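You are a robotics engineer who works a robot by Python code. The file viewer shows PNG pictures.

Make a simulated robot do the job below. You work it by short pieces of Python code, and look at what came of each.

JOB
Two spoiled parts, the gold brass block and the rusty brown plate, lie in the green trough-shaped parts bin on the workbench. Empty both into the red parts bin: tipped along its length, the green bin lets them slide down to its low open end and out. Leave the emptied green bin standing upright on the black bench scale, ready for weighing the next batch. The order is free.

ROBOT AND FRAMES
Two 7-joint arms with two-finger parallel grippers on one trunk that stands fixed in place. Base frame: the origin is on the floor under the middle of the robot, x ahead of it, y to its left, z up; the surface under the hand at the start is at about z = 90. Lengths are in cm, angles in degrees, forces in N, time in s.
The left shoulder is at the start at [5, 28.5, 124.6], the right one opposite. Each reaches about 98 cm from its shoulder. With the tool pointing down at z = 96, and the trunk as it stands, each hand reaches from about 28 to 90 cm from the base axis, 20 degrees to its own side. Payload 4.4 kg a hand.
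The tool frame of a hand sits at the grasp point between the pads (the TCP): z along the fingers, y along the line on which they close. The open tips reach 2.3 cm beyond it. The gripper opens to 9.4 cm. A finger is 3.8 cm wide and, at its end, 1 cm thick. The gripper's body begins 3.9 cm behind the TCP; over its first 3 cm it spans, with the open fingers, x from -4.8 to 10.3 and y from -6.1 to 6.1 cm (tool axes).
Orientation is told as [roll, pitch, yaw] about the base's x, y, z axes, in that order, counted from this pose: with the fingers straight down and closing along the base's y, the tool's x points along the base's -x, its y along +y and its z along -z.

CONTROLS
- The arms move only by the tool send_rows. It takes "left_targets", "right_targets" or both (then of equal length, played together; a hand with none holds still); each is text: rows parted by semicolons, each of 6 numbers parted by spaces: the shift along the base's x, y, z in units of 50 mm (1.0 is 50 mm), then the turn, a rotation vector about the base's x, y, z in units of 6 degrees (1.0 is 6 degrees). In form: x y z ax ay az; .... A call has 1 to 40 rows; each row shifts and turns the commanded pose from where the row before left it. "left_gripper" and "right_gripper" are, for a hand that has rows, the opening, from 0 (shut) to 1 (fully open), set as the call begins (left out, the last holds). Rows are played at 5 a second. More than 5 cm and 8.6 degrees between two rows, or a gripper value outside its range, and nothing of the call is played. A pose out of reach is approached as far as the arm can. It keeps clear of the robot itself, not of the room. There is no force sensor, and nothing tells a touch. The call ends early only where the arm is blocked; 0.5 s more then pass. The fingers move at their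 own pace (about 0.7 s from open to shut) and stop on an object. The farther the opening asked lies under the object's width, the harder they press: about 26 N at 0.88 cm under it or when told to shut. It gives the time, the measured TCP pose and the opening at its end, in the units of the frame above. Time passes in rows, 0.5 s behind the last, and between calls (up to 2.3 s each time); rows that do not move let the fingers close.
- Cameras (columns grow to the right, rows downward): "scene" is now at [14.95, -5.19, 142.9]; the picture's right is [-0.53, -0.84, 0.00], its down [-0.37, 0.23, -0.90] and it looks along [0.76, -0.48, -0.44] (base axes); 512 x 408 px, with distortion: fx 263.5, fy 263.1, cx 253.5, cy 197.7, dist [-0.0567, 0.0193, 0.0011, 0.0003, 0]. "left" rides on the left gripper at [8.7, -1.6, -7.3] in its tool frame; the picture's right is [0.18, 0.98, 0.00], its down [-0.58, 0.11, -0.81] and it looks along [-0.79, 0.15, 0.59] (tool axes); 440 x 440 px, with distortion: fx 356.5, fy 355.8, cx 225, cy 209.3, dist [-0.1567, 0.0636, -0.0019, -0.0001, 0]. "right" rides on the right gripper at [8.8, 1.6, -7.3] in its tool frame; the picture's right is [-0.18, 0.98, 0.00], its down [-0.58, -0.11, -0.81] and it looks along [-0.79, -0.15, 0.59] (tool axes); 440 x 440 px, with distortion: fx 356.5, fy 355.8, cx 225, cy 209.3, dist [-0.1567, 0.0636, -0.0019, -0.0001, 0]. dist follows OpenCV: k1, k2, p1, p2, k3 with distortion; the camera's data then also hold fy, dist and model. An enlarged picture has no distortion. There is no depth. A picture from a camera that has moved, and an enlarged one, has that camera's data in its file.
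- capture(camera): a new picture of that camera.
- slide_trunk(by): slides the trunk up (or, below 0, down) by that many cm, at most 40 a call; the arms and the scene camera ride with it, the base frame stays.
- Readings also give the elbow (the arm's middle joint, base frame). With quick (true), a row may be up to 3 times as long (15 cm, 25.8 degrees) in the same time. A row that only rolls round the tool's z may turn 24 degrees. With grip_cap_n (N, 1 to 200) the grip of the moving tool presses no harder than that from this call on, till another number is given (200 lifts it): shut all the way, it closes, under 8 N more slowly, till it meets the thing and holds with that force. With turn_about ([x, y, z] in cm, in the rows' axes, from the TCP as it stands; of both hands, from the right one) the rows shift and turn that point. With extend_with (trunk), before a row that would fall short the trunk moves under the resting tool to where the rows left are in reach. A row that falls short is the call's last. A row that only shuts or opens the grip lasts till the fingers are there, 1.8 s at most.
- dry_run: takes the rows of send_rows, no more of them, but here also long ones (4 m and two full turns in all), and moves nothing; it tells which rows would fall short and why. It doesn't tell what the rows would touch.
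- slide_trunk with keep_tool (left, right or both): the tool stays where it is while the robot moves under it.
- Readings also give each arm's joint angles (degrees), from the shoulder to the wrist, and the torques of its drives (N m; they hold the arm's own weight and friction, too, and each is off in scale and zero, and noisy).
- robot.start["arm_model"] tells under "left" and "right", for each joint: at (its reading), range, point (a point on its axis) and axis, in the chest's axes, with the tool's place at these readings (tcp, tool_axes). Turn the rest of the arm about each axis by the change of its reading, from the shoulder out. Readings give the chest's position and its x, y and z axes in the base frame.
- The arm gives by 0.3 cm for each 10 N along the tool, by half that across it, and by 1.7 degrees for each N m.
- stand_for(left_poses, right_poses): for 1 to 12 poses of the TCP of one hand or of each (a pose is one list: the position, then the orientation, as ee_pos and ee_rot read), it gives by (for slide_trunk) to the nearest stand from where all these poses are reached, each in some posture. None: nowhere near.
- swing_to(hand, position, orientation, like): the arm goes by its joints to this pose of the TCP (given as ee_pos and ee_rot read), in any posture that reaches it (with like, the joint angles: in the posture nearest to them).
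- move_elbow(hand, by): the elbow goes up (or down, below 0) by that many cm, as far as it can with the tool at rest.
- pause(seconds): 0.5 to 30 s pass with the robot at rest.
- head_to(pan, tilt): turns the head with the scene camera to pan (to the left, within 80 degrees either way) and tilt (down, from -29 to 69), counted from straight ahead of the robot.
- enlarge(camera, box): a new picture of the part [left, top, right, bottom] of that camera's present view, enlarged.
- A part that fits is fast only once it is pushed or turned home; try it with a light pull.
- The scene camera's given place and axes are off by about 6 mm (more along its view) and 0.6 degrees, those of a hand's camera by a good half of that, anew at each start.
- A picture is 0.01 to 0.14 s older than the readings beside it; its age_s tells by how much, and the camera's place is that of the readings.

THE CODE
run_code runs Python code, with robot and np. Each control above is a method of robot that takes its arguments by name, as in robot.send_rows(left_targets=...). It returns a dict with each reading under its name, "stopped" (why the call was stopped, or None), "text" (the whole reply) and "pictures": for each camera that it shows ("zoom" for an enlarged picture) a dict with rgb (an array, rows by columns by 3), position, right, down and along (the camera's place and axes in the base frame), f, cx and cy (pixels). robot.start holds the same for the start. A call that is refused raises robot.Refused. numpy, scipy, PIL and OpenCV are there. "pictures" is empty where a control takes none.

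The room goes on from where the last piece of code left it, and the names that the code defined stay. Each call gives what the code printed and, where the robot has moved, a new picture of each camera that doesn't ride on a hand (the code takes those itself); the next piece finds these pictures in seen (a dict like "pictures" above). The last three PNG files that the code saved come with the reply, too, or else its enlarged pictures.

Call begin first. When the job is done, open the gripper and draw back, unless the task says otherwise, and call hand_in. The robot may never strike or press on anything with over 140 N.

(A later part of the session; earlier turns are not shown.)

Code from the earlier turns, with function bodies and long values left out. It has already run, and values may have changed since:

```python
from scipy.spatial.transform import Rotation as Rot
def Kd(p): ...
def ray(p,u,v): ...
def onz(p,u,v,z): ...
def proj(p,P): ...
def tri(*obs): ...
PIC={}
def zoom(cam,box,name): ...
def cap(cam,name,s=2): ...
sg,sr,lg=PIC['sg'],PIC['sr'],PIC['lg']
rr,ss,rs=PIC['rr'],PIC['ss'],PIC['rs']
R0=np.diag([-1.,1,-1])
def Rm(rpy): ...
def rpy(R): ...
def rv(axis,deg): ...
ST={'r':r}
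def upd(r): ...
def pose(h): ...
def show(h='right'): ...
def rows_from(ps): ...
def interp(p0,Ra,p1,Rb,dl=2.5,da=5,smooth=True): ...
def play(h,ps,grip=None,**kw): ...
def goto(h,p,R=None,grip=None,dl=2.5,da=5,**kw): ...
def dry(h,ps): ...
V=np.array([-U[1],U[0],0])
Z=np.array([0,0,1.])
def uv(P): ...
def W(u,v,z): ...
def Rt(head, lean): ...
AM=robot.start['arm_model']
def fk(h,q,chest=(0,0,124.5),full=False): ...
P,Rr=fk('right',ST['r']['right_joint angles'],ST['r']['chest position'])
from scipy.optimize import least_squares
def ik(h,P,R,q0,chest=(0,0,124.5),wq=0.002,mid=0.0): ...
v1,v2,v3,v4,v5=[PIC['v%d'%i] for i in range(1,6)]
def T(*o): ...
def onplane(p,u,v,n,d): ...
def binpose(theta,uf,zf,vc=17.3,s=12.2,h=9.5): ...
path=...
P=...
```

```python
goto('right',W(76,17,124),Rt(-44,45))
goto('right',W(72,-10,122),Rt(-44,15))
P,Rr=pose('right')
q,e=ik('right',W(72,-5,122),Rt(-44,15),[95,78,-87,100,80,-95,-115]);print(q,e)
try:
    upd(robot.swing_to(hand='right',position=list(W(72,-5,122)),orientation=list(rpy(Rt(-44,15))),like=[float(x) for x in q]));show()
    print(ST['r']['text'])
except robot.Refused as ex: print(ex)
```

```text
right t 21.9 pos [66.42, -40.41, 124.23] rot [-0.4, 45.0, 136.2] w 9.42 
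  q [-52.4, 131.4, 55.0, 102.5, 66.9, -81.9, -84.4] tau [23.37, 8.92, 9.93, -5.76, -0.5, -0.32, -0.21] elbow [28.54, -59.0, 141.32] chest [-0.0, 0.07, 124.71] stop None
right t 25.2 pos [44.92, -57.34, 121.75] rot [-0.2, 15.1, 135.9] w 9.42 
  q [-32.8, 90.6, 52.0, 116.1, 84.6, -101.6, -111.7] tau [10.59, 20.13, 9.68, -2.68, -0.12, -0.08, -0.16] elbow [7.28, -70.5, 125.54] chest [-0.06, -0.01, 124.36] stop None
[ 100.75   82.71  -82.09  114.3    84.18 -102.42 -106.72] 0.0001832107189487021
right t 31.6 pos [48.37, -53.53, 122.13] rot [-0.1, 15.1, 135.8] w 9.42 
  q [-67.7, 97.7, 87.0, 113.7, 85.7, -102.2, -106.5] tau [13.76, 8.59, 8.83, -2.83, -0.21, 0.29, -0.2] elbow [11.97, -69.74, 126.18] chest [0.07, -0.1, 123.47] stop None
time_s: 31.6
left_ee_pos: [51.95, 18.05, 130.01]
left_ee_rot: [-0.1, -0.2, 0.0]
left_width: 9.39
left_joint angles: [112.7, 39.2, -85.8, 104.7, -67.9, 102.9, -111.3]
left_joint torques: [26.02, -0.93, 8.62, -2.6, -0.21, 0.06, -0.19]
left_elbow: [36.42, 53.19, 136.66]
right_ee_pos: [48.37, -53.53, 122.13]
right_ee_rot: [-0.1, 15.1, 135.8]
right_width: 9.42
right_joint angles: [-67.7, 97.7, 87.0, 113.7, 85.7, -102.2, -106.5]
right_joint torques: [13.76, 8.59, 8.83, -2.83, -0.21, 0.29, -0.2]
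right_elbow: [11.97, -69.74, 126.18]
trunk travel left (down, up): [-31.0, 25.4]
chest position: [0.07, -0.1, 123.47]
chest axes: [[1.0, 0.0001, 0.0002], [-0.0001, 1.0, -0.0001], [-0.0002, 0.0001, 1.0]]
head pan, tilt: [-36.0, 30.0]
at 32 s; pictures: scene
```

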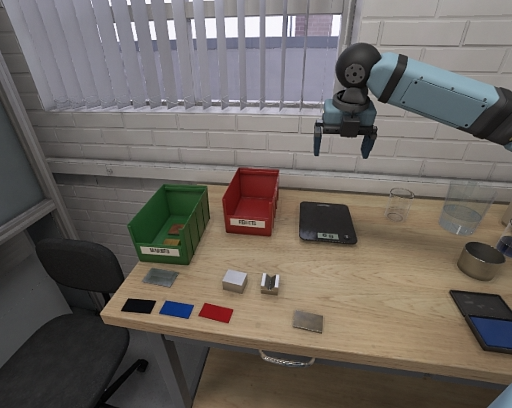

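```python
goto('right',W(71,-12,124),Rt(-44,15))
upd(robot.move_elbow(hand='right',by=-12));show();print(ST['r']['text'])
```

```text
right t 32.9 pos [42.93, -57.96, 123.99] rot [0.3, 14.8, 136.4] w 9.42 
  q [-60.4, 89.1, 84.7, 116.4, 86.3, -106.7, -113.6] tau [10.79, 10.93, 9.53, -2.41, -0.19, 0.03, -0.18] elbow [6.05, -70.22, 124.34] chest [-0.06, 0.05, 123.81] stop None
right t 36.0 pos [42.97, -57.93, 123.98] rot [0.3, 14.9, 136.2] w 9.42 
  q [20.0, 81.9, 9.6, 116.5, 81.0, -114.8, -114.4] tau [10.81, 21.31, 9.12, -1.76, -0.19, -0.07, -0.22] elbow [9.05, -69.9, 119.31] chest [0.04, 0.09, 124.09] stop None
time_s: 36.0
left_ee_pos: [52.11, 18.0, 129.96]
left_ee_rot: [-0.1, -0.1, 0.0]
left_width: 9.39
left_joint angles: [112.3, 39.4, -86.1, 105.1, -68.2, 102.5, -111.2]
left_joint torques: [27.16, -0.76, 8.99, -2.4, -0.19, -0.14, -0.07]
left_elbow: [36.04, 53.64, 136.92]
right_ee_pos: [42.97, -57.93, 123.98]
right_ee_rot: [0.3, 14.9, 136.2]
right_width: 9.42
right_joint angles: [20.0, 81.9, 9.6, 116.5, 81.0, -114.8, -114.4]
right_joint torques: [10.81, 21.31, 9.12, -1.76, -0.19, -0.07, -0.22]
right_elbow: [9.05, -69.9, 119.31]
right hand out of reach, approached as far as the arm can: row 1
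trunk travel left (down, up): [-31.8, 24.5]
chest position: [0.04, 0.09, 124.09]
chest axes: [[1.0, 0.0, -0.0004], [0.0, 1.0, -0.0002], [0.0004, 0.0002, 1.0]]
head pan, tilt: [-36.0, 30.0]
at 36 s; pictures: scene
```

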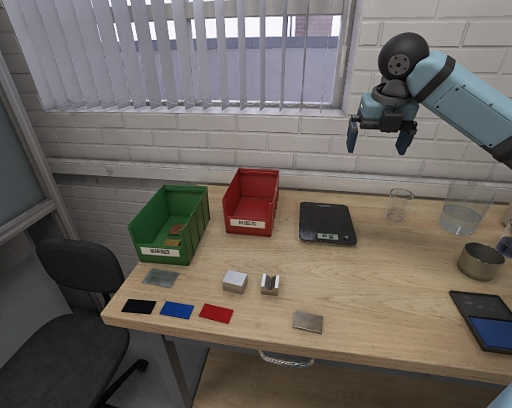

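```python
upd(robot.slide_trunk(by=6,keep_tool='right'));show()
p0,Ra=pose('right')
dry('right',[(p0,Ra),(W(73,10,119),Rt(-44,20)),(W(76,37,116),Rt(-44,15))])
goto('right',W(73,10,119),Rt(-44,20))
if ST['r']['right_joint angles'][1]<88:
    goto('right',W(76,37,116),Rt(-44,15))
    cap('right','v6')
```

```text
right t 37.5 pos [42.91, -57.94, 123.94] rot [0.2, 14.9, 136.2] w 9.42 
  q [7.7, 74.2, 18.7, 119.3, 72.8, -115.0, -116.3] tau [11.4, 22.77, 8.48, -0.67, 0.0, -0.1, -0.15] elbow [8.24, -68.94, 119.11] chest [0.0, 0.08, 129.75] stop None
every row is in reach
right t 40.4 pos [59.46, -43.58, 119.09] rot [-0.3, 19.9, 135.9] w 9.42 
  q [-40.6, 130.1, 30.0, 107.2, 93.1, -63.9, -90.8] tau [20.74, 11.94, 8.67, -5.51, -0.26, -0.05, -0.16] elbow [24.48, -59.93, 149.68] chest [-0.08, -0.06, 129.84] stop None
at 40 s; pictures: scene
```

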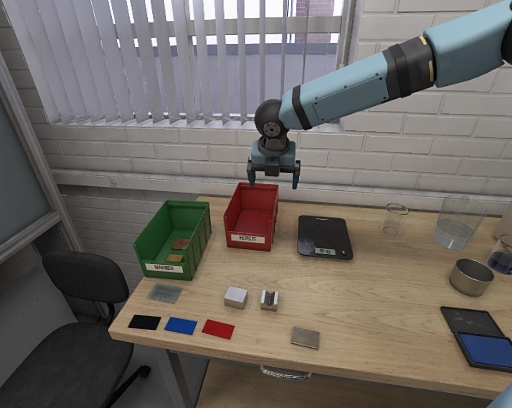

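```python
goto('right',W(78,-14,120),Rt(-44,50))
upd(robot.move_elbow(hand='right',by=-25));show()
```

```text
right t 43.5 pos [46.5, -64.28, 119.98] rot [0.0, 49.9, 136.0] w 9.42 
  q [17.6, 112.2, -31.5, 123.6, 46.2, -58.2, -87.4] tau [8.61, 22.35, 9.46, -3.43, -0.46, -0.25, -0.15] elbow [2.3, -67.82, 144.73] chest [-0.02, 0.13, 130.03] stop None
right t 47.9 pos [46.52, -64.32, 120.0] rot [0.0, 49.9, 135.9] w 9.42 
  q [146.4, 104.6, -136.9, 123.5, 38.8, -82.6, -115.0] tau [7.5, -18.65, 10.19, 0.1, -0.67, 0.31, -0.19] elbow [1.17, -69.6, 121.24] chest [0.19, 0.1, 129.73] stop None
at 48 s; pictures: scene
```

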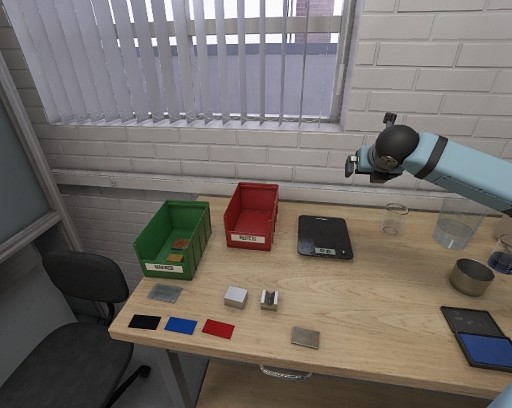

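```python
for P,l in [(W(80,-8,120),48),(W(80,0,120),44),(W(78,10,120),40),(W(77,22,119),30),(W(76,37,116),15)]:
    goto('right',P,Rt(-44,l))
    q=ST['r']['right_joint angles']
    if q[0]<30: break
else:
    cap('right','v6')
```

```text
right t 49.2 pos [51.8, -61.45, 120.01] rot [0.5, 48.3, 136.2] w 9.42 
  q [138.4, 89.7, -137.5, 118.7, 43.7, -78.1, -102.3] tau [12.14, -15.73, 10.84, -0.95, -0.65, 0.14, -0.24] elbow [7.07, -70.44, 130.14] chest [-0.03, 0.02, 129.94] stop None
right t 50.6 pos [57.47, -55.34, 120.14] rot [0.0, 43.8, 136.1] w 9.42 
  q [118.3, 76.5, -120.4, 113.6, 50.9, -78.8, -94.4] tau [16.91, -8.98, 10.72, -1.99, -0.51, -0.12, -0.19] elbow [15.66, -68.88, 134.95] chest [0.11, 0.05, 130.51] stop None
right t 52.1 pos [63.26, -46.89, 119.82] rot [-0.2, 40.1, 135.8] w 9.42 
  q [115.3, 61.5, -118.1, 106.9, 59.1, -80.7, -87.5] tau [21.36, -5.63, 10.8, -2.92, -0.47, -0.1, -0.23] elbow [24.82, -64.47, 137.91] chest [-0.06, 0.07, 129.54] stop None
right t 54.0 pos [70.52, -37.71, 118.8] rot [-0.3, 30.0, 135.9] w 9.42 
  q [109.2, 45.7, -113.6, 91.9, 72.7, -79.5, -88.1] tau [27.73, -3.21, 10.61, -4.17, -0.39, -0.1, -0.23] elbow [33.87, -57.22, 139.22] chest [-0.08, 0.02, 129.98] stop None
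right t 56.2 pos [80.3, -26.39, 116.3] rot [0.1, 15.1, 136.1] w 9.42 
  q [99.6, 24.9, -106.1, 61.5, 88.4, -81.0, -99.3] tau [33.46, -0.39, 9.11, -4.17, -0.25, -0.02, -0.24] elbow [43.68, -44.39, 135.91] chest [-0.05, 0.03, 129.86] stop None
at 56 s; pictures: scene, v6.png
```

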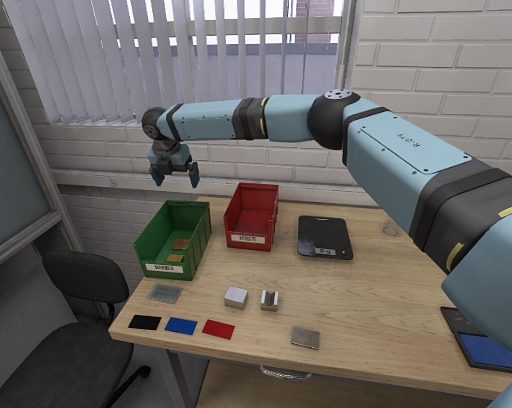

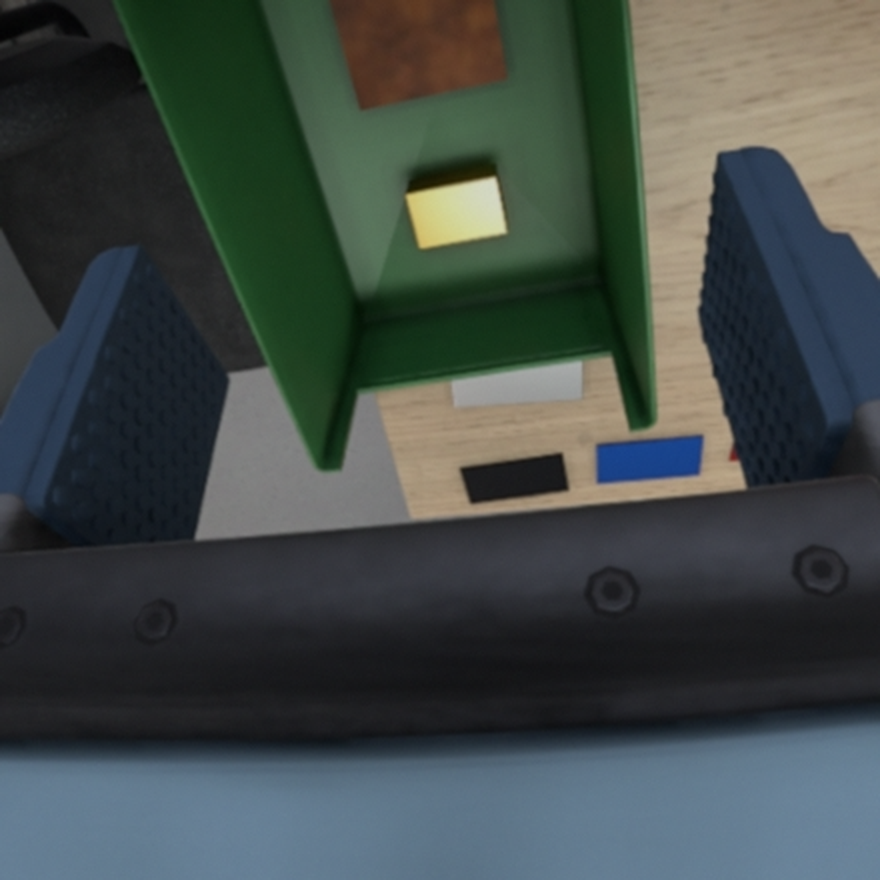

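```python
goto('right',W(70,33,121),Rt(-44,42))
cap('right','v7')
goto('right',W(70,22,116),Rt(-20,45))
cap('right','v8')
zoom('scene',[130,190,230,290],'sg2')
```

```text
right t 58.0 pos [73.25, -24.72, 121.1] rot [-0.1, 41.7, 135.9] w 9.42 
  q [110.7, 28.8, -116.2, 88.4, 67.3, -83.6, -75.2] tau [30.14, -1.11, 9.79, -4.95, -0.47, -0.4, -0.22] elbow [40.56, -47.11, 142.35] chest [-0.04, -0.1, 130.04] stop None
right t 59.7 pos [65.62, -33.0, 115.66] rot [0.2, 45.3, 160.2] w 9.42 
  q [112.7, 49.3, -122.8, 110.9, 50.3, -66.8, -85.8] tau [24.56, -4.18, 10.42, -3.51, -0.5, -0.1, -0.24] elbow [31.83, -59.42, 139.95] chest [0.07, 0.01, 129.99] stop None
at 60 s; pictures: scene, v7.png, v8.png, sg2.png
```

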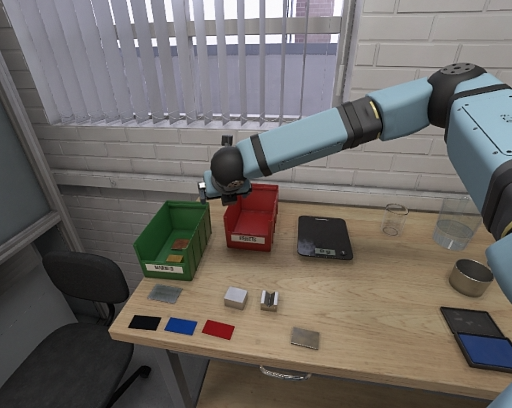

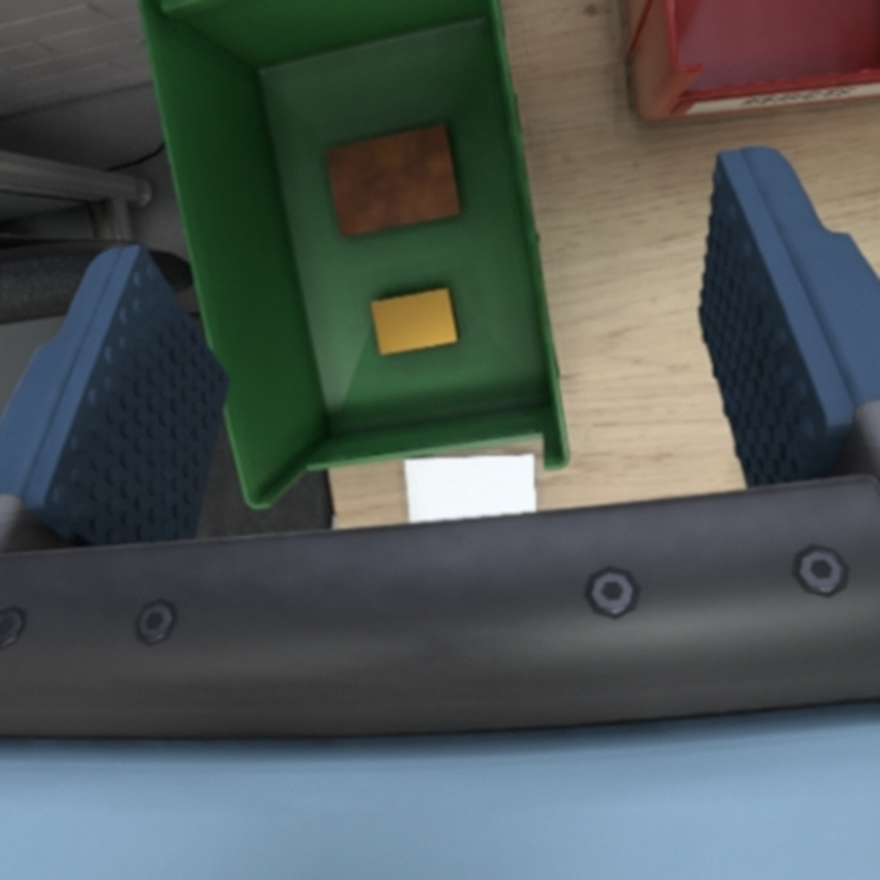

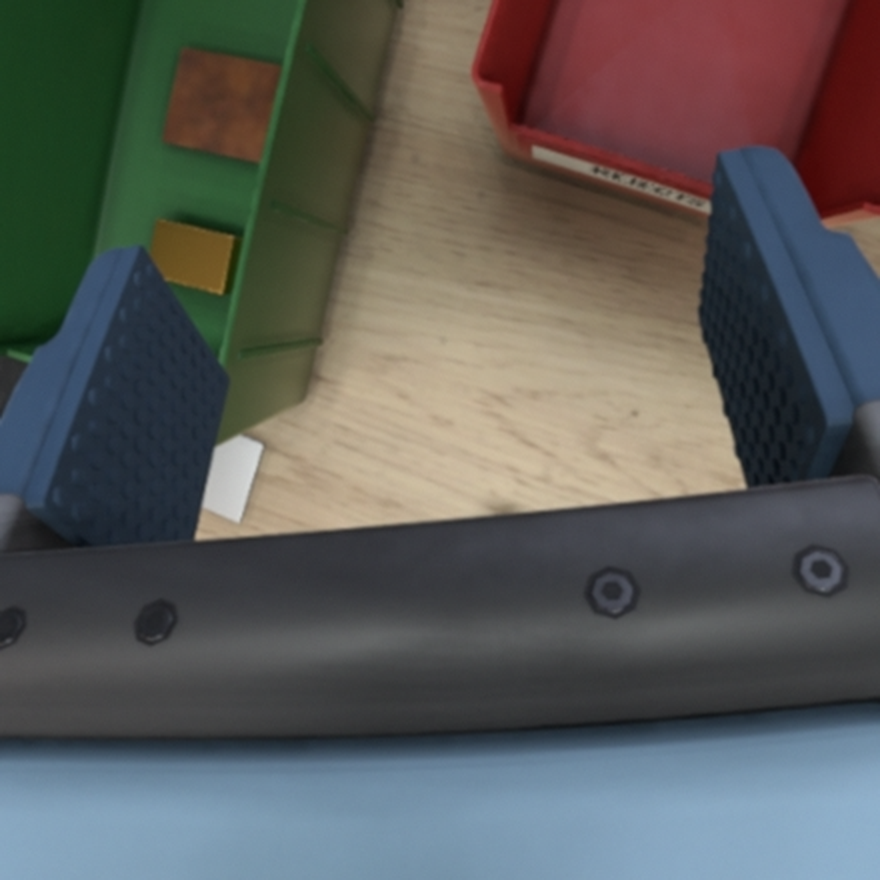

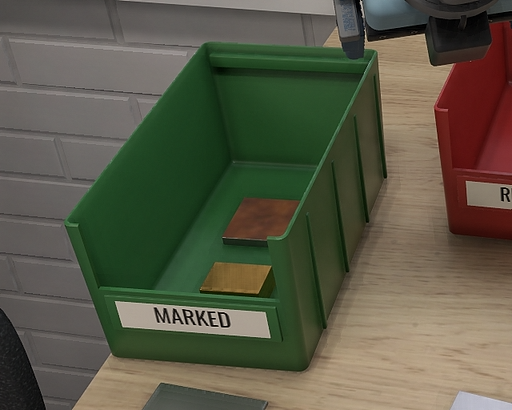

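```python
OBS={
'Gfr':dict(v2=(254,535),v6=(656,427),v7=(568,466),sg=(300,227),sg2=(287,238),lg=(152,49)),
'Gfl':dict(v6=(320,470),v7=(251,507),sg=(79,202),sg2=(66,222),lg=(396,270)),
'Gbr':dict(v2=(113,69),v3=(236,387),v4=(466,195),v5=(463,183),sg=(399,48),sg2=(377,51)),
'Gbl':dict(v4=(184,252),v5=(179,242),sg=(228,38),sg2=(207,42)),
'Pbl':dict(v4=(337,369),v5=(333,358),v7=(326,149),v8=(182,47),sg=(258,197),sg2=(245,198)),
'Pbr':dict(v4=(443,353),v5=(439,342),v7=(446,124),lg=(117,187)),
'Pfl':dict(v4=(347,446),v5=(343,436),v6=(360,108),v7=(342,236),v8=(163,141),sg=(235,236),sg2=(223,238),lg=(252,216)),
'Pfr':dict(v4=(453,432),v5=(450,422),v6=(509,78),v7=(460,214),lg=(160,141)),
'Bbl':dict(v6=(405,191),v7=(372,301),v8=(159,219),sg=(226,259),sg2=(214,262),lg=(270,181),v5=(368,496)),
'Bbr':dict(v6=(497,176),v7=(448,289),v8=(236,236),sg=(283,263),sg2=(271,266),lg=(208,128),v5=(438,489)),
'Bfl':dict(v6=(420,249),v7=(381,355),lg=(298,153)),
'Bfr':dict(v6=(507,233),v7=(457,342),v8=(223,294),lg=(236,99)),
'Rfl':dict(v2=(298,221),v3=(366,523),v8=(472,74),sr=(115,186)),
'Rfr':dict(v1=(130,180),v2=(647,175),v3=(672,495),sr=(345,212),rr=(215,142)),
'Rbl':dict(v3=(349,104),rr=(177,415),sr=(191,44)),
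'Rbr':dict(v3=(616,63),rr=(26,360),sr=(374,59)),
'T':dict(v1=(614,92),ss=(355,300)),
'd1':dict(v1=(454,91),ss=(199,271),v2=(862,103)),'d2':dict(v1=(567,75),ss=(307,283)),'d3':dict(v1=(571,123),ss=(310,312)),'d4':dict(v1=(460,139),ss=(199,298),v2=(863,150)),
'hex':dict(ss=(233,127),rs=(175,176)),
'r1b':dict(v2=(301,408),v8=(322,342),sg=(335,328),sg2=(326,328)),
'r2b':dict(v2=(277,320),v8=(346,232),sg=(361,273),sg2=(348,272)),
'r3b':dict(v2=(254,228),v8=(374,118),sg=(383,225),sg2=(369,222)),
'r1t':dict(v2=(246,467),v8=(241,353),sg=(323,205),sg2=(308,216)),
'r2t':dict(v2=(222,358),v8=(271,205),sg=(351,155),sg2=(334,163)),
'r3t':dict(v2=(180,240),v8=(309,46),sg=(375,112),sg2=(356,117)),
'bench':dict(v3=(151,142),rr=(262,413),sg=(358,37)),
'lipl':dict(v6=(357,392),v7=(308,469),sg2=(100,287)),
'lipr':dict(v6=(612,354),v7=(542,436)),
'inbl':dict(v4=(283,297),v5=(278,287),v7=(260,70),sg=(248,162),sg2=(232,161)),
}
def camof(n): return 'scene' if n[0]=='s' else ('left' if n[0]=='l' else 'right')
OFF={c:np.zeros(6) for c in ('scene','left','right')}
def corr(p,o):
    M=np.array([p['right'],p['down'],p['along']],float).T
    M2=M@Rot.from_rotvec(np.radians(o[3:])).as_matrix()
    q=dict(p);q['position']=np.array(p['position'])+M@o[:3];q['right'],q['down'],q['along']=M2.T;return q
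def px(n,xy): return np.array(xy)/2-0.25 if n[0] in 'vw' else np.array(xy,float)
def BA():
    names=list(OBS);X0=np.array([tri(*[(PIC[n],*px(n,xy)) for n,xy in OBS[k].items()])[0] for k in names])
    def f(x):
        o={c:x[6*i:6*i+6] for i,c in enumerate(OFF)};X=x[18:].reshape(-1,3);res=[]
        C={n:corr(PIC[n],o[camof(n)]) for n in set(n for k in names for n in OBS[k])}
        for k,P in zip(names,X):
            for n,xy in OBS[k].items():
                res+=list((proj(C[n],P)[0]-px(n,xy))/C[n]['f']/0.004)
        res+=list(o['scene']/0.6)+list(o['left']/0.35)+list(o['right']/0.35)
        return np.array(res)
    s=least_squares(f,np.r_[np.zeros(18),X0.ravel()],loss='soft_l1',max_nfev=15)
    for i,c in enumerate(OFF): OFF[c]=s.x[6*i:6*i+6]
    print(OFF,np.sqrt(np.mean(s.fun**2)))
    return dict(zip(names,s.x[18:].reshape(-1,3)))
PT=BA()
for k,P in PT.items(): print(k,uv(P))
```

```text
{'scene': array([-0.2 ,  0.22,  0.26, -0.1 , -0.4 ,  0.06]), 'left': array([ 0.01, -0.42, -0.11,  0.24, -0.09,  0.1 ]), 'right': array([ 0.18, -0.01,  0.13,  0.02,  0.11,  0.17])} 0.5182562973528264
Gfr [ 62.91  30.85 102.36]
Gfl [ 62.38  45.55 102.32]
Gbr [ 86.12  31.69 102.36]
Gbl [ 85.69  46.52 102.07]
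Pbl [79.67 42.39 90.84]
Pbr [79.83 35.33 91.03]
Pfl [74.63 42.25 90.74]
Pfr [74.8  35.21 90.84]
Bbl [70.63 40.8  91.92]
Bbr [70.74 36.29 92.13]
Bfl [67.54 40.67 92.04]
Bfr [67.78 36.19 92.16]
Rfl [ 78.41  24.83 102.7 ]
Rfr [ 78.01  10.2  102.73]
Rbl [101.6   24.55 102.25]
Rbr [101.13   9.72 102.63]
T [ 78.58 -11.84  92.42]
d1 [80.03 -3.42 91.91]
d2 [79.81 -9.49 92.24]
d3 [77.34 -9.4  92.16]
d4 [77.52 -3.37 91.99]
hex [96.38 -6.88 91.96]
r1b [66.72 30.88 90.68]
r2b [72.56 31.13 90.67]
r3b [78.4  31.29 90.73]
r1t [ 66.82  30.88 100.9 ]
r2t [ 72.59  31.03 100.92]
r3t [ 78.52  31.27 100.93]
bench [110.97  45.15  89.33]
lipl [62.45 44.59 96.68]
lipr [62.89 31.95 96.71]
inbl [84.99 45.82 90.27]
at 60 s; pictures: none, as the robot has not moved
```

```python
HG=-41.9
goto('right',W(75.5,31.35,114),Rt(HG,0),grip=0.5)
goto('right',W(75.5,31.35,106),Rt(HG,0),dl=1.5)
print(uv(pose('right')[0]))
cap('right','w1')
zoom('scene',[140,160,240,270],'sg3')
```

```text
right t 62.9 pos [76.26, -29.68, 114.26] rot [-0.1, -0.5, 138.2] w 4.75 
  q [100.6, 31.0, -109.7, 64.7, 104.7, -81.3, -107.3] tau [33.59, -0.18, 9.25, -3.62, 0.05, -0.03, -0.14] elbow [41.73, -48.29, 136.17] chest [0.03, 0.12, 129.81] stop None
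right t 64.8 pos [76.03, -29.83, 106.0] rot [-0.3, 0.2, 138.3] w 4.75 
  q [95.9, 30.8, -112.9, 65.1, 103.2, -74.1, -106.7] tau [32.4, -0.69, 9.3, -3.99, 0.05, -0.06, -0.23] elbow [41.92, -48.35, 132.56] chest [0.01, -0.03, 129.49] stop None
[ 75.41  31.36 106.  ]
at 65 s; pictures: scene, w1.png, sg3.png
```

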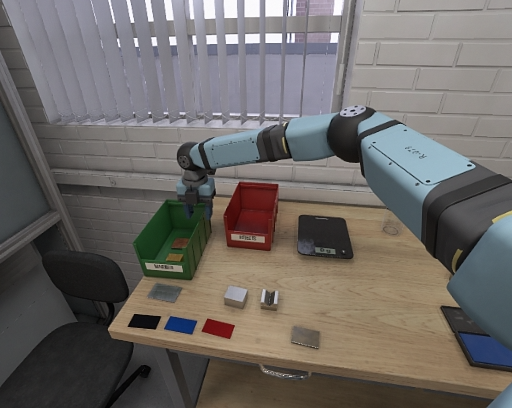

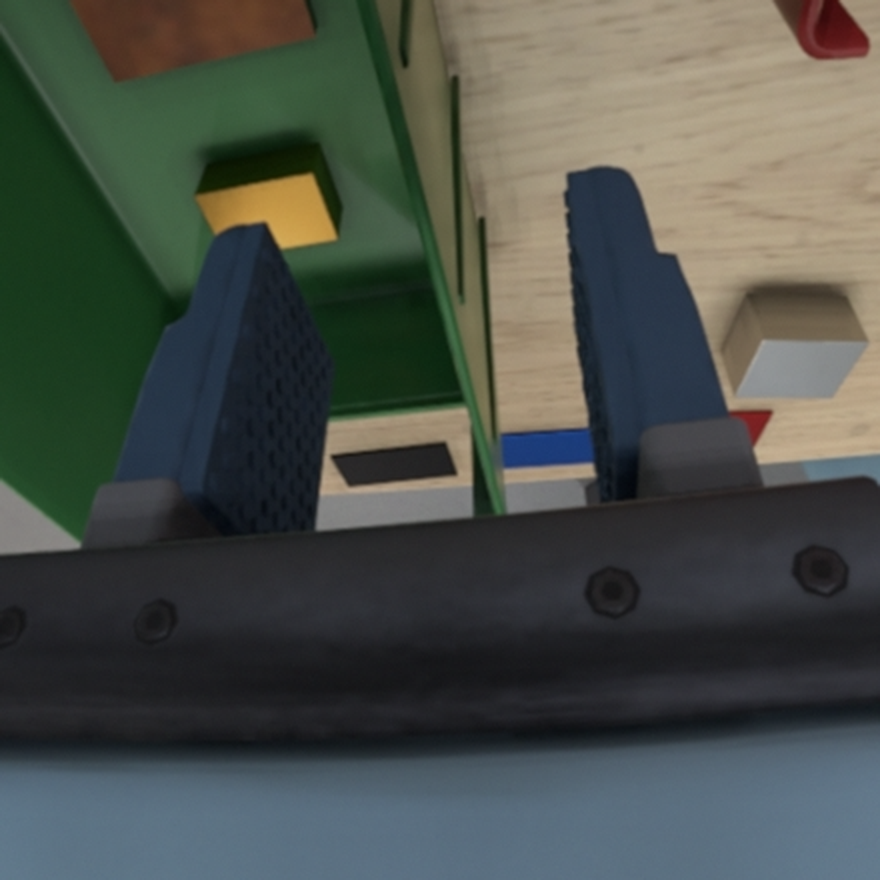

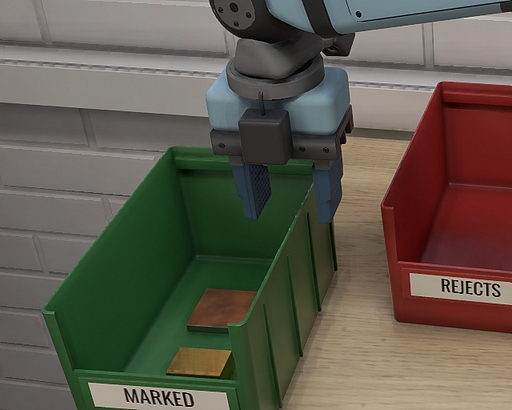

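```python
def C(n): return corr(PIC[n],OFF[camof(n)])
for k in ['r1t','r2t','r3t','r1b','r2b','Bbr','Pfr','Pfl','lipr','Rfl']: print(k,proj(C('w1'),PT[k])[0]*2+0.5)
for xy in [(366,0),(400,140),(450,330),(496,510)]: print(uv(onz(C('w1'),*px('w',xy),102.36)))
goto('right',W(75.5,31.35,102),Rt(HG,0),dl=1.0)
goto('right',W(75.5,31.35,99.6),Rt(HG,0),dl=0.7)
print(uv(pose('right')[0]))
cap('right','w2')
zoom('scene',[150,170,230,260],'sg4')
```

```text
r1t [493.04 433.22]
r2t [462.16 293.11]
r3t [403.15  50.41]
r1b [483.34 220.17]
r2b [455.82  80.81]
Bbr [314.7  172.55]
Pfr [317.14  36.87]
Pfl [117.22  78.83]
lipr [471.16 404.91]
Rfl [813.34  61.64]
[ 80.01  31.46 102.36]
[ 77.63  31.43 102.36]
[ 72.89  31.27 102.36]
[ 64.77  31.03 102.36]
right t 66.2 pos [76.08, -29.97, 102.02] rot [0.4, 0.4, 137.8] w 4.75 
  q [92.3, 29.8, -112.6, 63.0, 101.6, -72.2, -106.7] tau [33.59, 0.86, 8.79, -3.19, 0.06, -0.06, -0.18] elbow [42.82, -47.84, 130.16] chest [0.01, -0.02, 129.49] stop None
right t 67.5 pos [76.12, -29.82, 99.48] rot [0.1, -0.1, 137.9] w 4.75 
  q [89.4, 29.1, -112.3, 61.3, 100.9, -70.2, -107.7] tau [33.74, 0.5, 8.84, -3.25, 0.07, -0.03, -0.2] elbow [42.4, -47.53, 129.03] chest [0.03, -0.03, 130.13] stop None
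[75.47 31.43 99.48]
at 68 s; pictures: scene, w2.png, sg4.png
```

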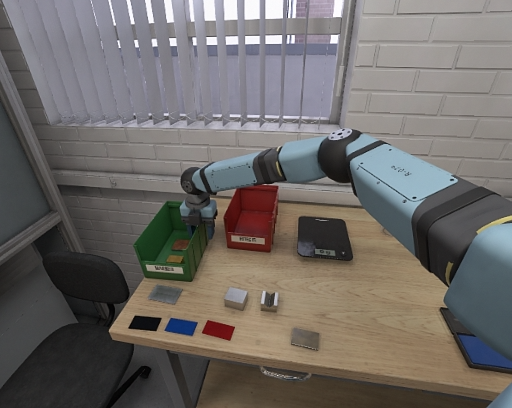

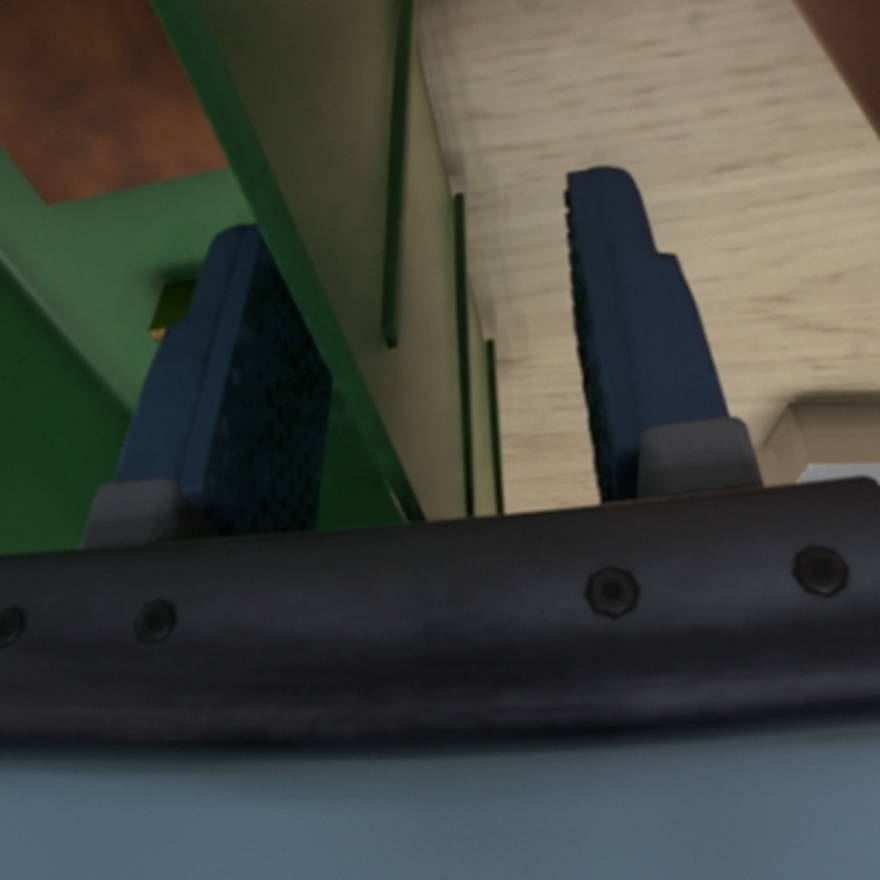

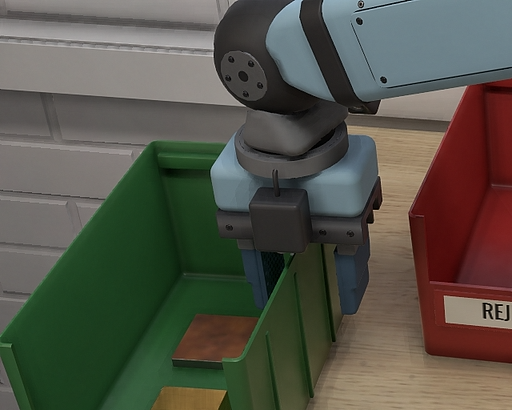

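```python
X,e=tri((C('w1'),*px('w',(405,66))),(C('w2'),*px('w',(391,345))),(C('v8'),*px('w',(309,46))));print('r3t',uv(X),e)
for xy in [(178,0),(290,255),(412,515)]: print(uv(onz(C('w2'),*px('w',xy),102.36)))
def still(h,n,grip=None,**kw):
    a={h+'_targets':'; '.join(['0 0 0 0 0 0']*n)}
    if grip is not None: a[h+'_gripper']=grip
    r=upd(robot.send_rows(**a,**kw)); show(h); return r
still('right',2,grip=0.2)
still('right',4,grip=0.0)
cap('right','w3')
zoom('scene',[130,170,230,290],'sg5')
```

```text
r3t [ 78.42  31.2  101.32] [0.04, 0.05, 0.08]
[ 82.71  31.55 102.36]
[ 80.68  31.52 102.36]
[ 76.34  31.39 102.36]
right t 68.5 pos [76.13, -29.82, 99.48] rot [0.1, -0.1, 137.9] w 1.85 
  q [89.4, 29.0, -112.3, 61.2, 100.9, -70.2, -107.7] tau [33.33, 0.66, 8.59, -3.26, 0.13, -0.12, -0.18] elbow [42.4, -47.53, 129.03] chest [0.03, -0.04, 130.13] stop None
right t 69.7 pos [76.19, -29.86, 99.58] rot [-1.0, 0.0, 138.0] w 0.26 
  q [89.4, 29.5, -112.0, 61.7, 100.9, -69.3, -107.6] tau [32.08, 1.46, 8.09, -3.59, 0.02, -0.85, -0.28] elbow [42.58, -47.73, 128.78] chest [0.02, -0.04, 130.13] stop None
at 70 s; pictures: scene, w3.png, sg5.png
```

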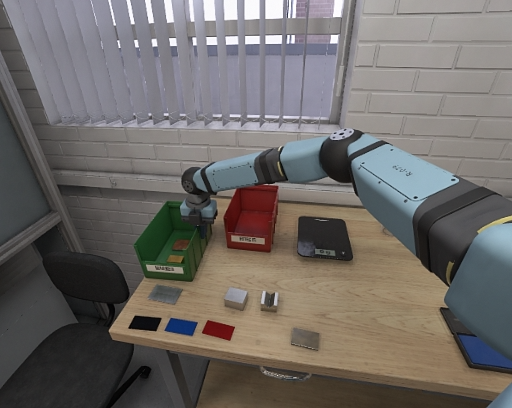

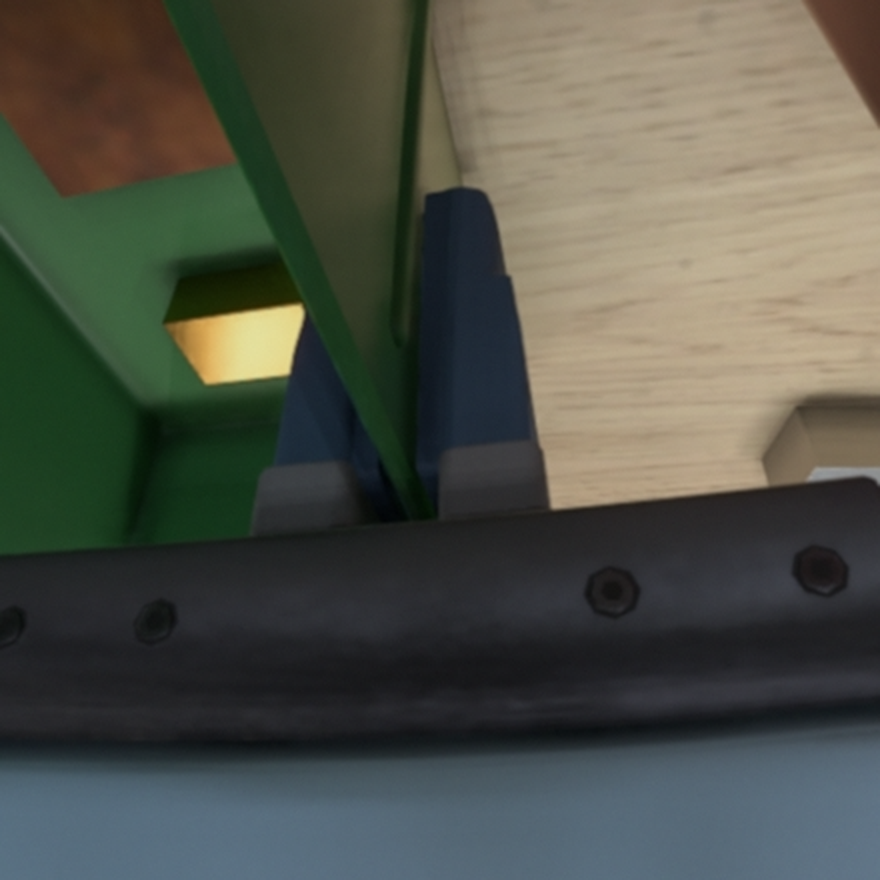

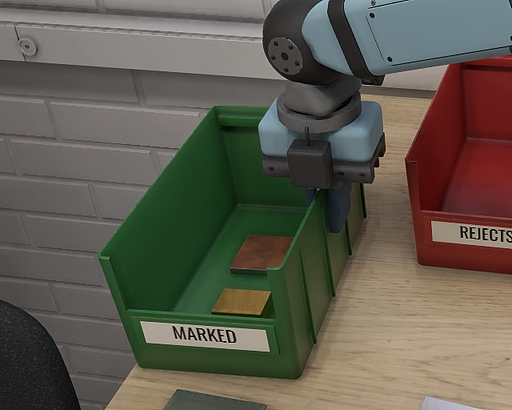

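```python
Pg,Rg=pose('right')
goto('right',Pg+[0,0,4],Rg,dl=0.6)
cap('right','w4')
zoom('scene',[130,170,230,290],'sg6')
```

```text
right t 72.5 pos [76.08, -29.92, 103.48] rot [0.1, -0.2, 138.3] w 0.26 
  q [94.1, 29.9, -113.9, 63.7, 103.5, -72.2, -107.2] tau [39.02, -0.07, 12.05, -4.59, 0.48, 0.36, -0.17] elbow [42.61, -48.02, 131.73] chest [0.2, -0.09, 129.8] stop None
at 73 s; pictures: scene, w4.png, sg6.png
```

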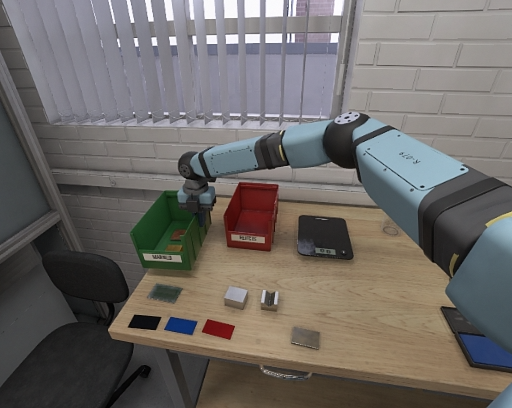

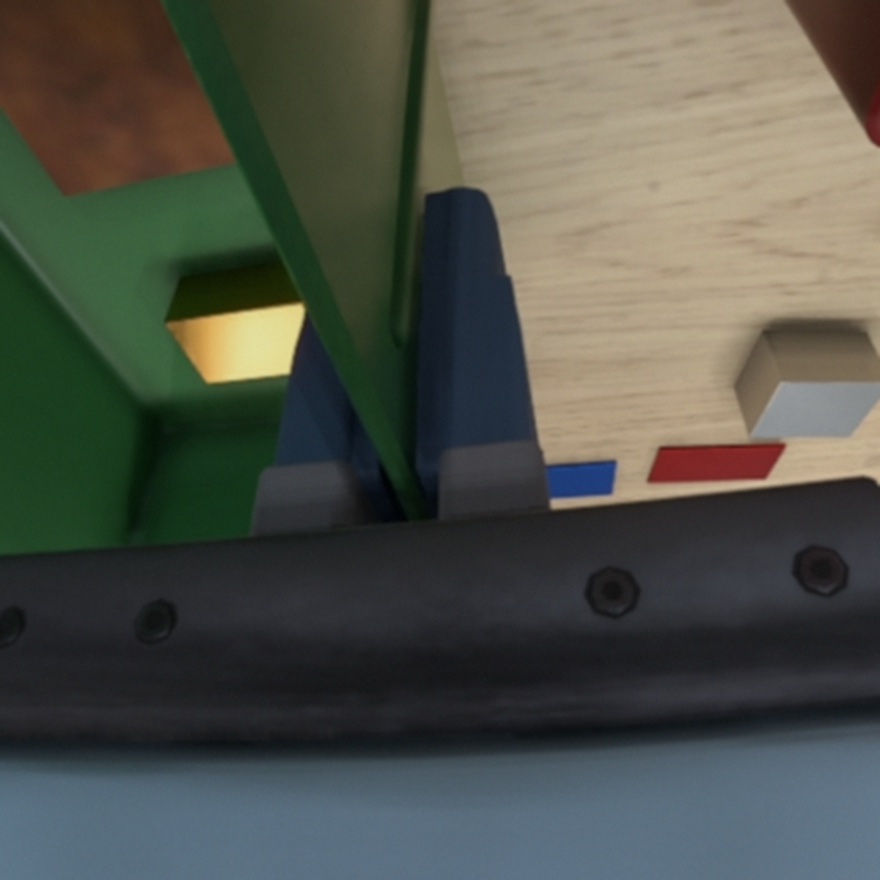

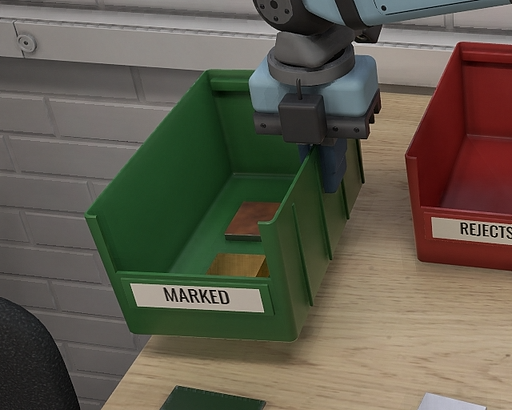

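```python
Ob=(PT['Gfr']+PT['Gfl'])/2; Ob[2]=90.05; Rb=rv(Z,HG)
tP=Rb.T@(Pg-Ob); tR=Rb.T@Rg
print(tP)
def tool(O,R): return O+R@tP,R@tR
def binnow():
    P,R=pose('right');B=R@tR.T; return P-B@tP,B
HR=-44.9
def pour(th,extra=0):
    uf=np.interp(th,[0,20,40,60,80,90,120,140],[79,82,86.5,93,99,100.5,100,98.8])
    zf=104.6+max(0,-12.3*np.cos(np.radians(th)))+max(0,th-120)*0.1+extra
    vc=17.5-(uf-5-78)*0.016
    return tool(W(uf,vc,zf),rv(Z,HR)@rv([0,1,0],-th))
P0,Ra=pose('right')
up=np.array([P0[0],P0[1],115.0])
dry('right',[(P0,Ra),(up,Rg)]+[pour(t) for t in range(0,141,10)])
goto('right',up,Rg,dl=1.2)
goto('right',*pour(0,0.8),dl=1.5)
goto('left',W(50,48,124),rv(Z,-88)@rv([0,1,0],-20)@R0,da=7)
cap('left','l1')
```

```text
[12.65 -7.22  9.53]
every row is in reach
right t 75.6 pos [76.14, -30.01, 115.04] rot [-1.1, -0.2, 137.7] w 0.26 
  q [102.9, 31.6, -111.5, 65.9, 106.6, -80.5, -106.7] tau [38.05, -1.52, 12.42, -5.32, 0.34, 0.43, -0.22] elbow [40.92, -48.81, 137.01] chest [0.11, 0.03, 129.31] stop None
right t 81.0 pos [72.68, -56.31, 114.82] rot [-1.0, -0.1, 135.1] w 0.26 
  q [104.7, 49.8, -115.5, 60.0, 106.0, -81.9, -128.1] tau [34.61, -4.3, 11.92, -5.2, 0.55, 0.24, -0.21] elbow [32.74, -59.53, 135.6] chest [0.08, 0.02, 129.28] stop None
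left t 84.6 pos [63.47, 6.03, 128.0] rot [-3.6, -13.2, -57.4] w 9.39 
  q [87.3, 22.2, -67.3, 88.3, -91.5, 98.0, -172.4] tau [32.57, 1.12, 10.92, 1.12, -0.07, -0.18, -0.11] elbow [44.76, 42.48, 129.19] chest [0.09, -0.05, 130.36] stop None
at 85 s; pictures: scene, l1.png
```

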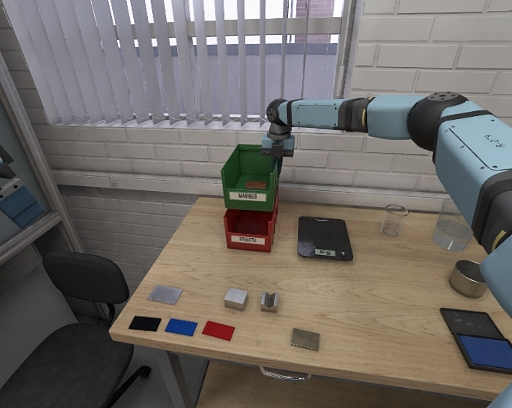

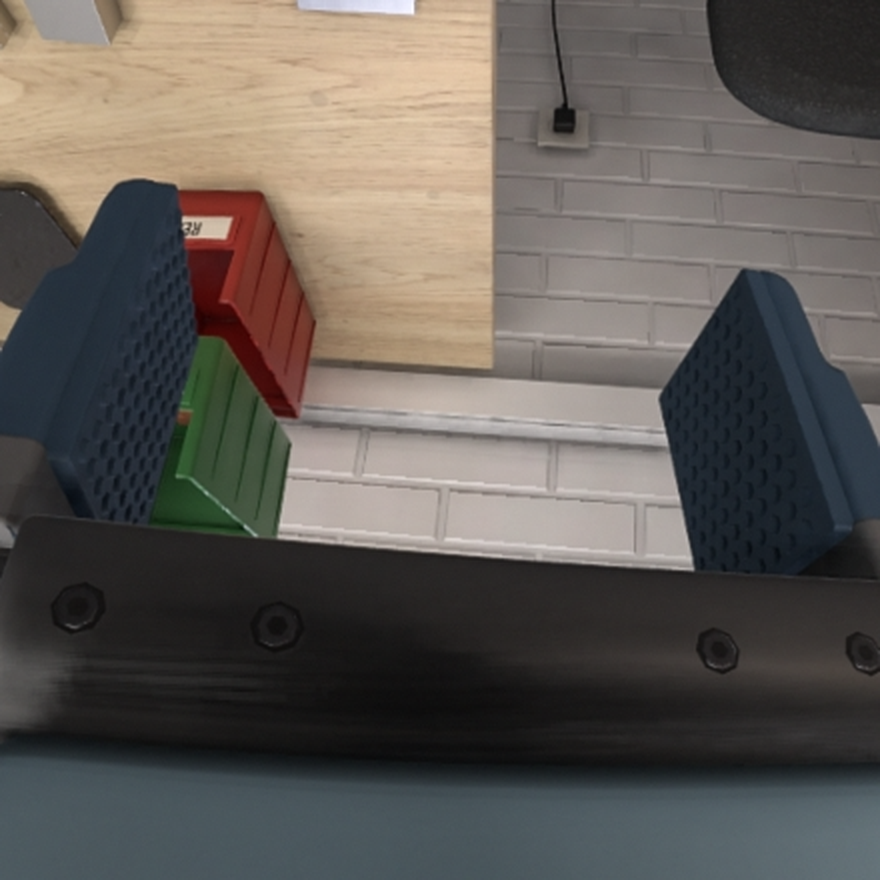

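```python
Pl,Rl=pose('left')
goto('left',W(45,38,124),rv(V,-8)@Rl)
def tip(a,b,step=3,extra=0):
    n=int(np.ceil(abs(b-a)/step))
    ps=[pose('right')]+[pour(t,extra) for t in np.linspace(a,b,n+1)[1:]]
    play('right',ps);show()
    O,B=binnow();print('bin origin',uv(O),'tilt',np.degrees(np.arctan2(B[2,0],B[2,2])),'roll',np.degrees(np.arcsin(B[2,1])))
tip(0,50,2.5,0.5)
cap('left','l2');cap('right','w5')
zoom('scene',[190,110,330,260],'sg7')
```

```text
left t 86.4 pos [58.55, -3.87, 124.01] rot [-1.6, -21.1, -57.8] w 9.39 
  q [83.8, 15.7, -70.0, 95.2, -100.0, 88.1, -161.2] tau [31.97, 2.25, 10.06, 2.27, -0.26, -0.34, -0.11] elbow [45.56, 38.1, 126.39] chest [0.07, -0.08, 130.36] stop None
right t 90.6 pos [72.36, -55.52, 120.94] rot [-1.3, 49.9, 134.8] w 0.26 
  q [116.0, 57.0, -124.5, 89.3, 52.9, -67.3, -92.5] tau [30.5, -7.46, 14.38, -5.2, -1.27, 0.44, 0.12] elbow [27.55, -62.74, 139.03] chest [0.15, -0.21, 129.48] stop None
bin origin [ 89.88  17.59 105.14] tilt 49.90056121008012 roll 0.11674389118663092
at 91 s; pictures: scene, l2.png, w5.png, sg7.png
```

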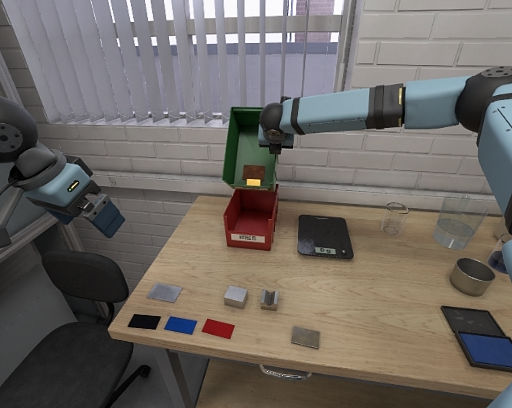

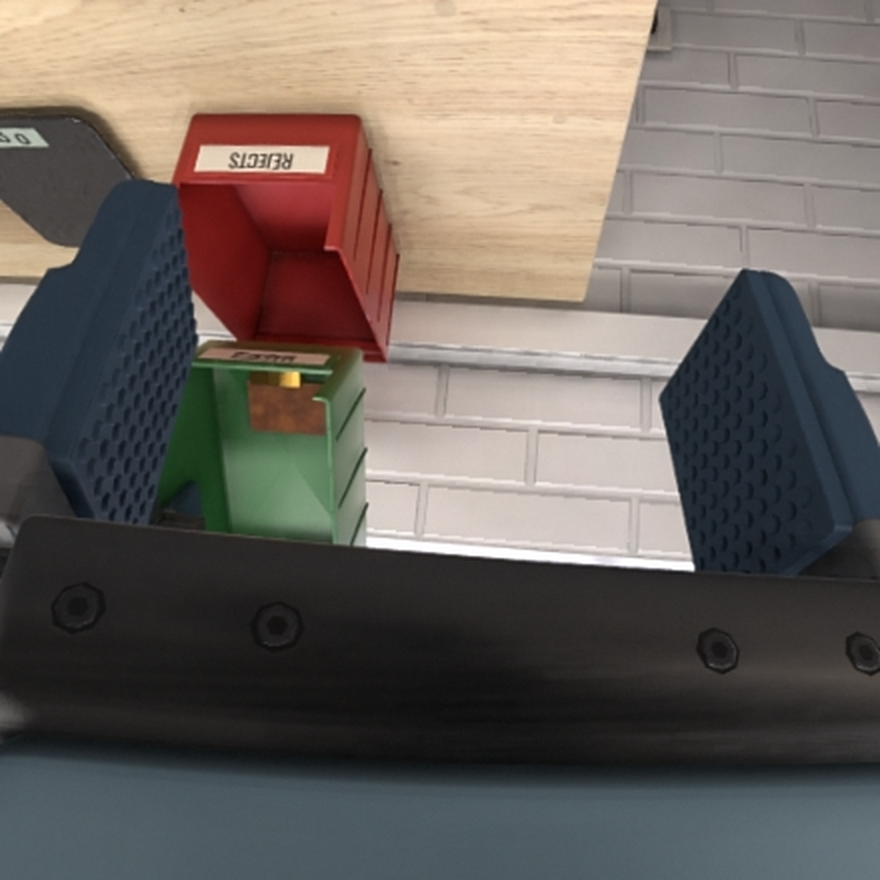

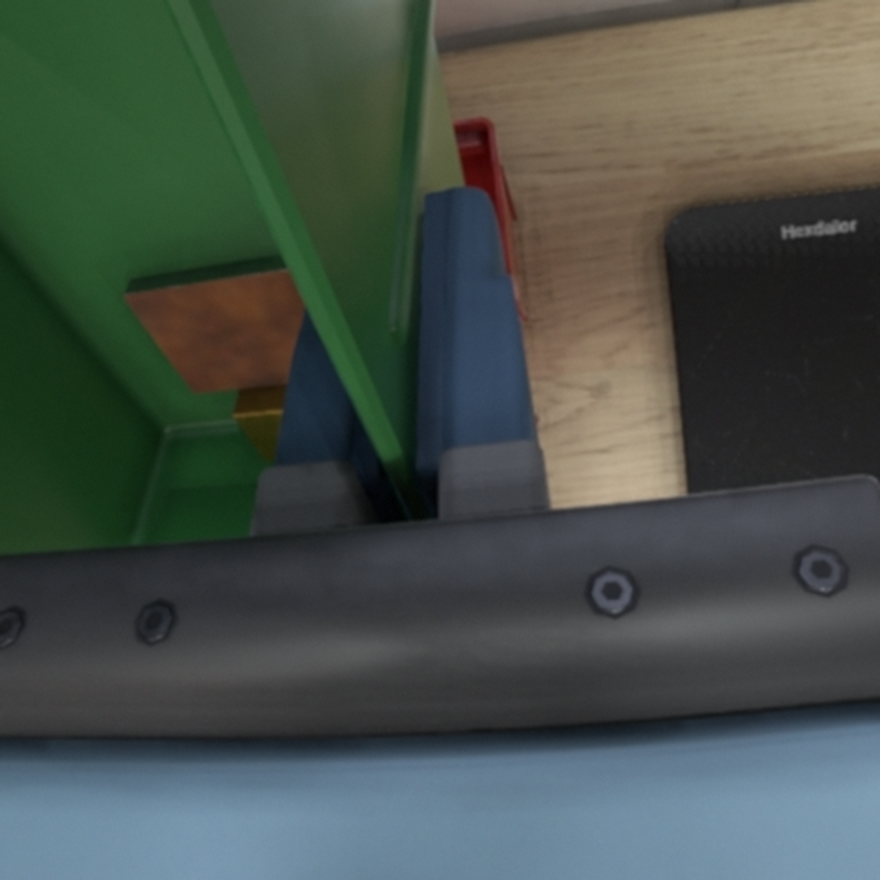

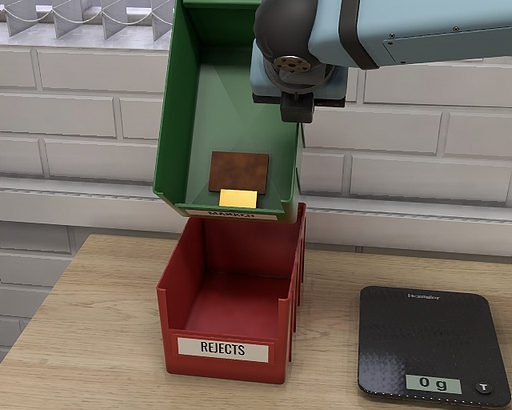

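```python
tip(50,88,2.5,0.5)
cap('left','l3');cap('right','w6')
zoom('scene',[190,110,330,260],'sg8')
```

```text
right t 94.5 pos [72.31, -55.78, 118.23] rot [1.3, 88.1, 136.9] w 0.26 
  q [103.6, 57.4, -124.1, 93.8, 3.0, -77.4, -67.1] tau [30.42, -4.15, 14.08, -4.28, -2.36, -1.3, 0.36] elbow [28.59, -62.81, 134.06] chest [0.13, -0.06, 129.58] stop None
bin origin [100.04  17.06 105.25] tilt 88.10152223129543 roll -0.17618156392663303
at 95 s; pictures: scene, l3.png, w6.png, sg8.png
```

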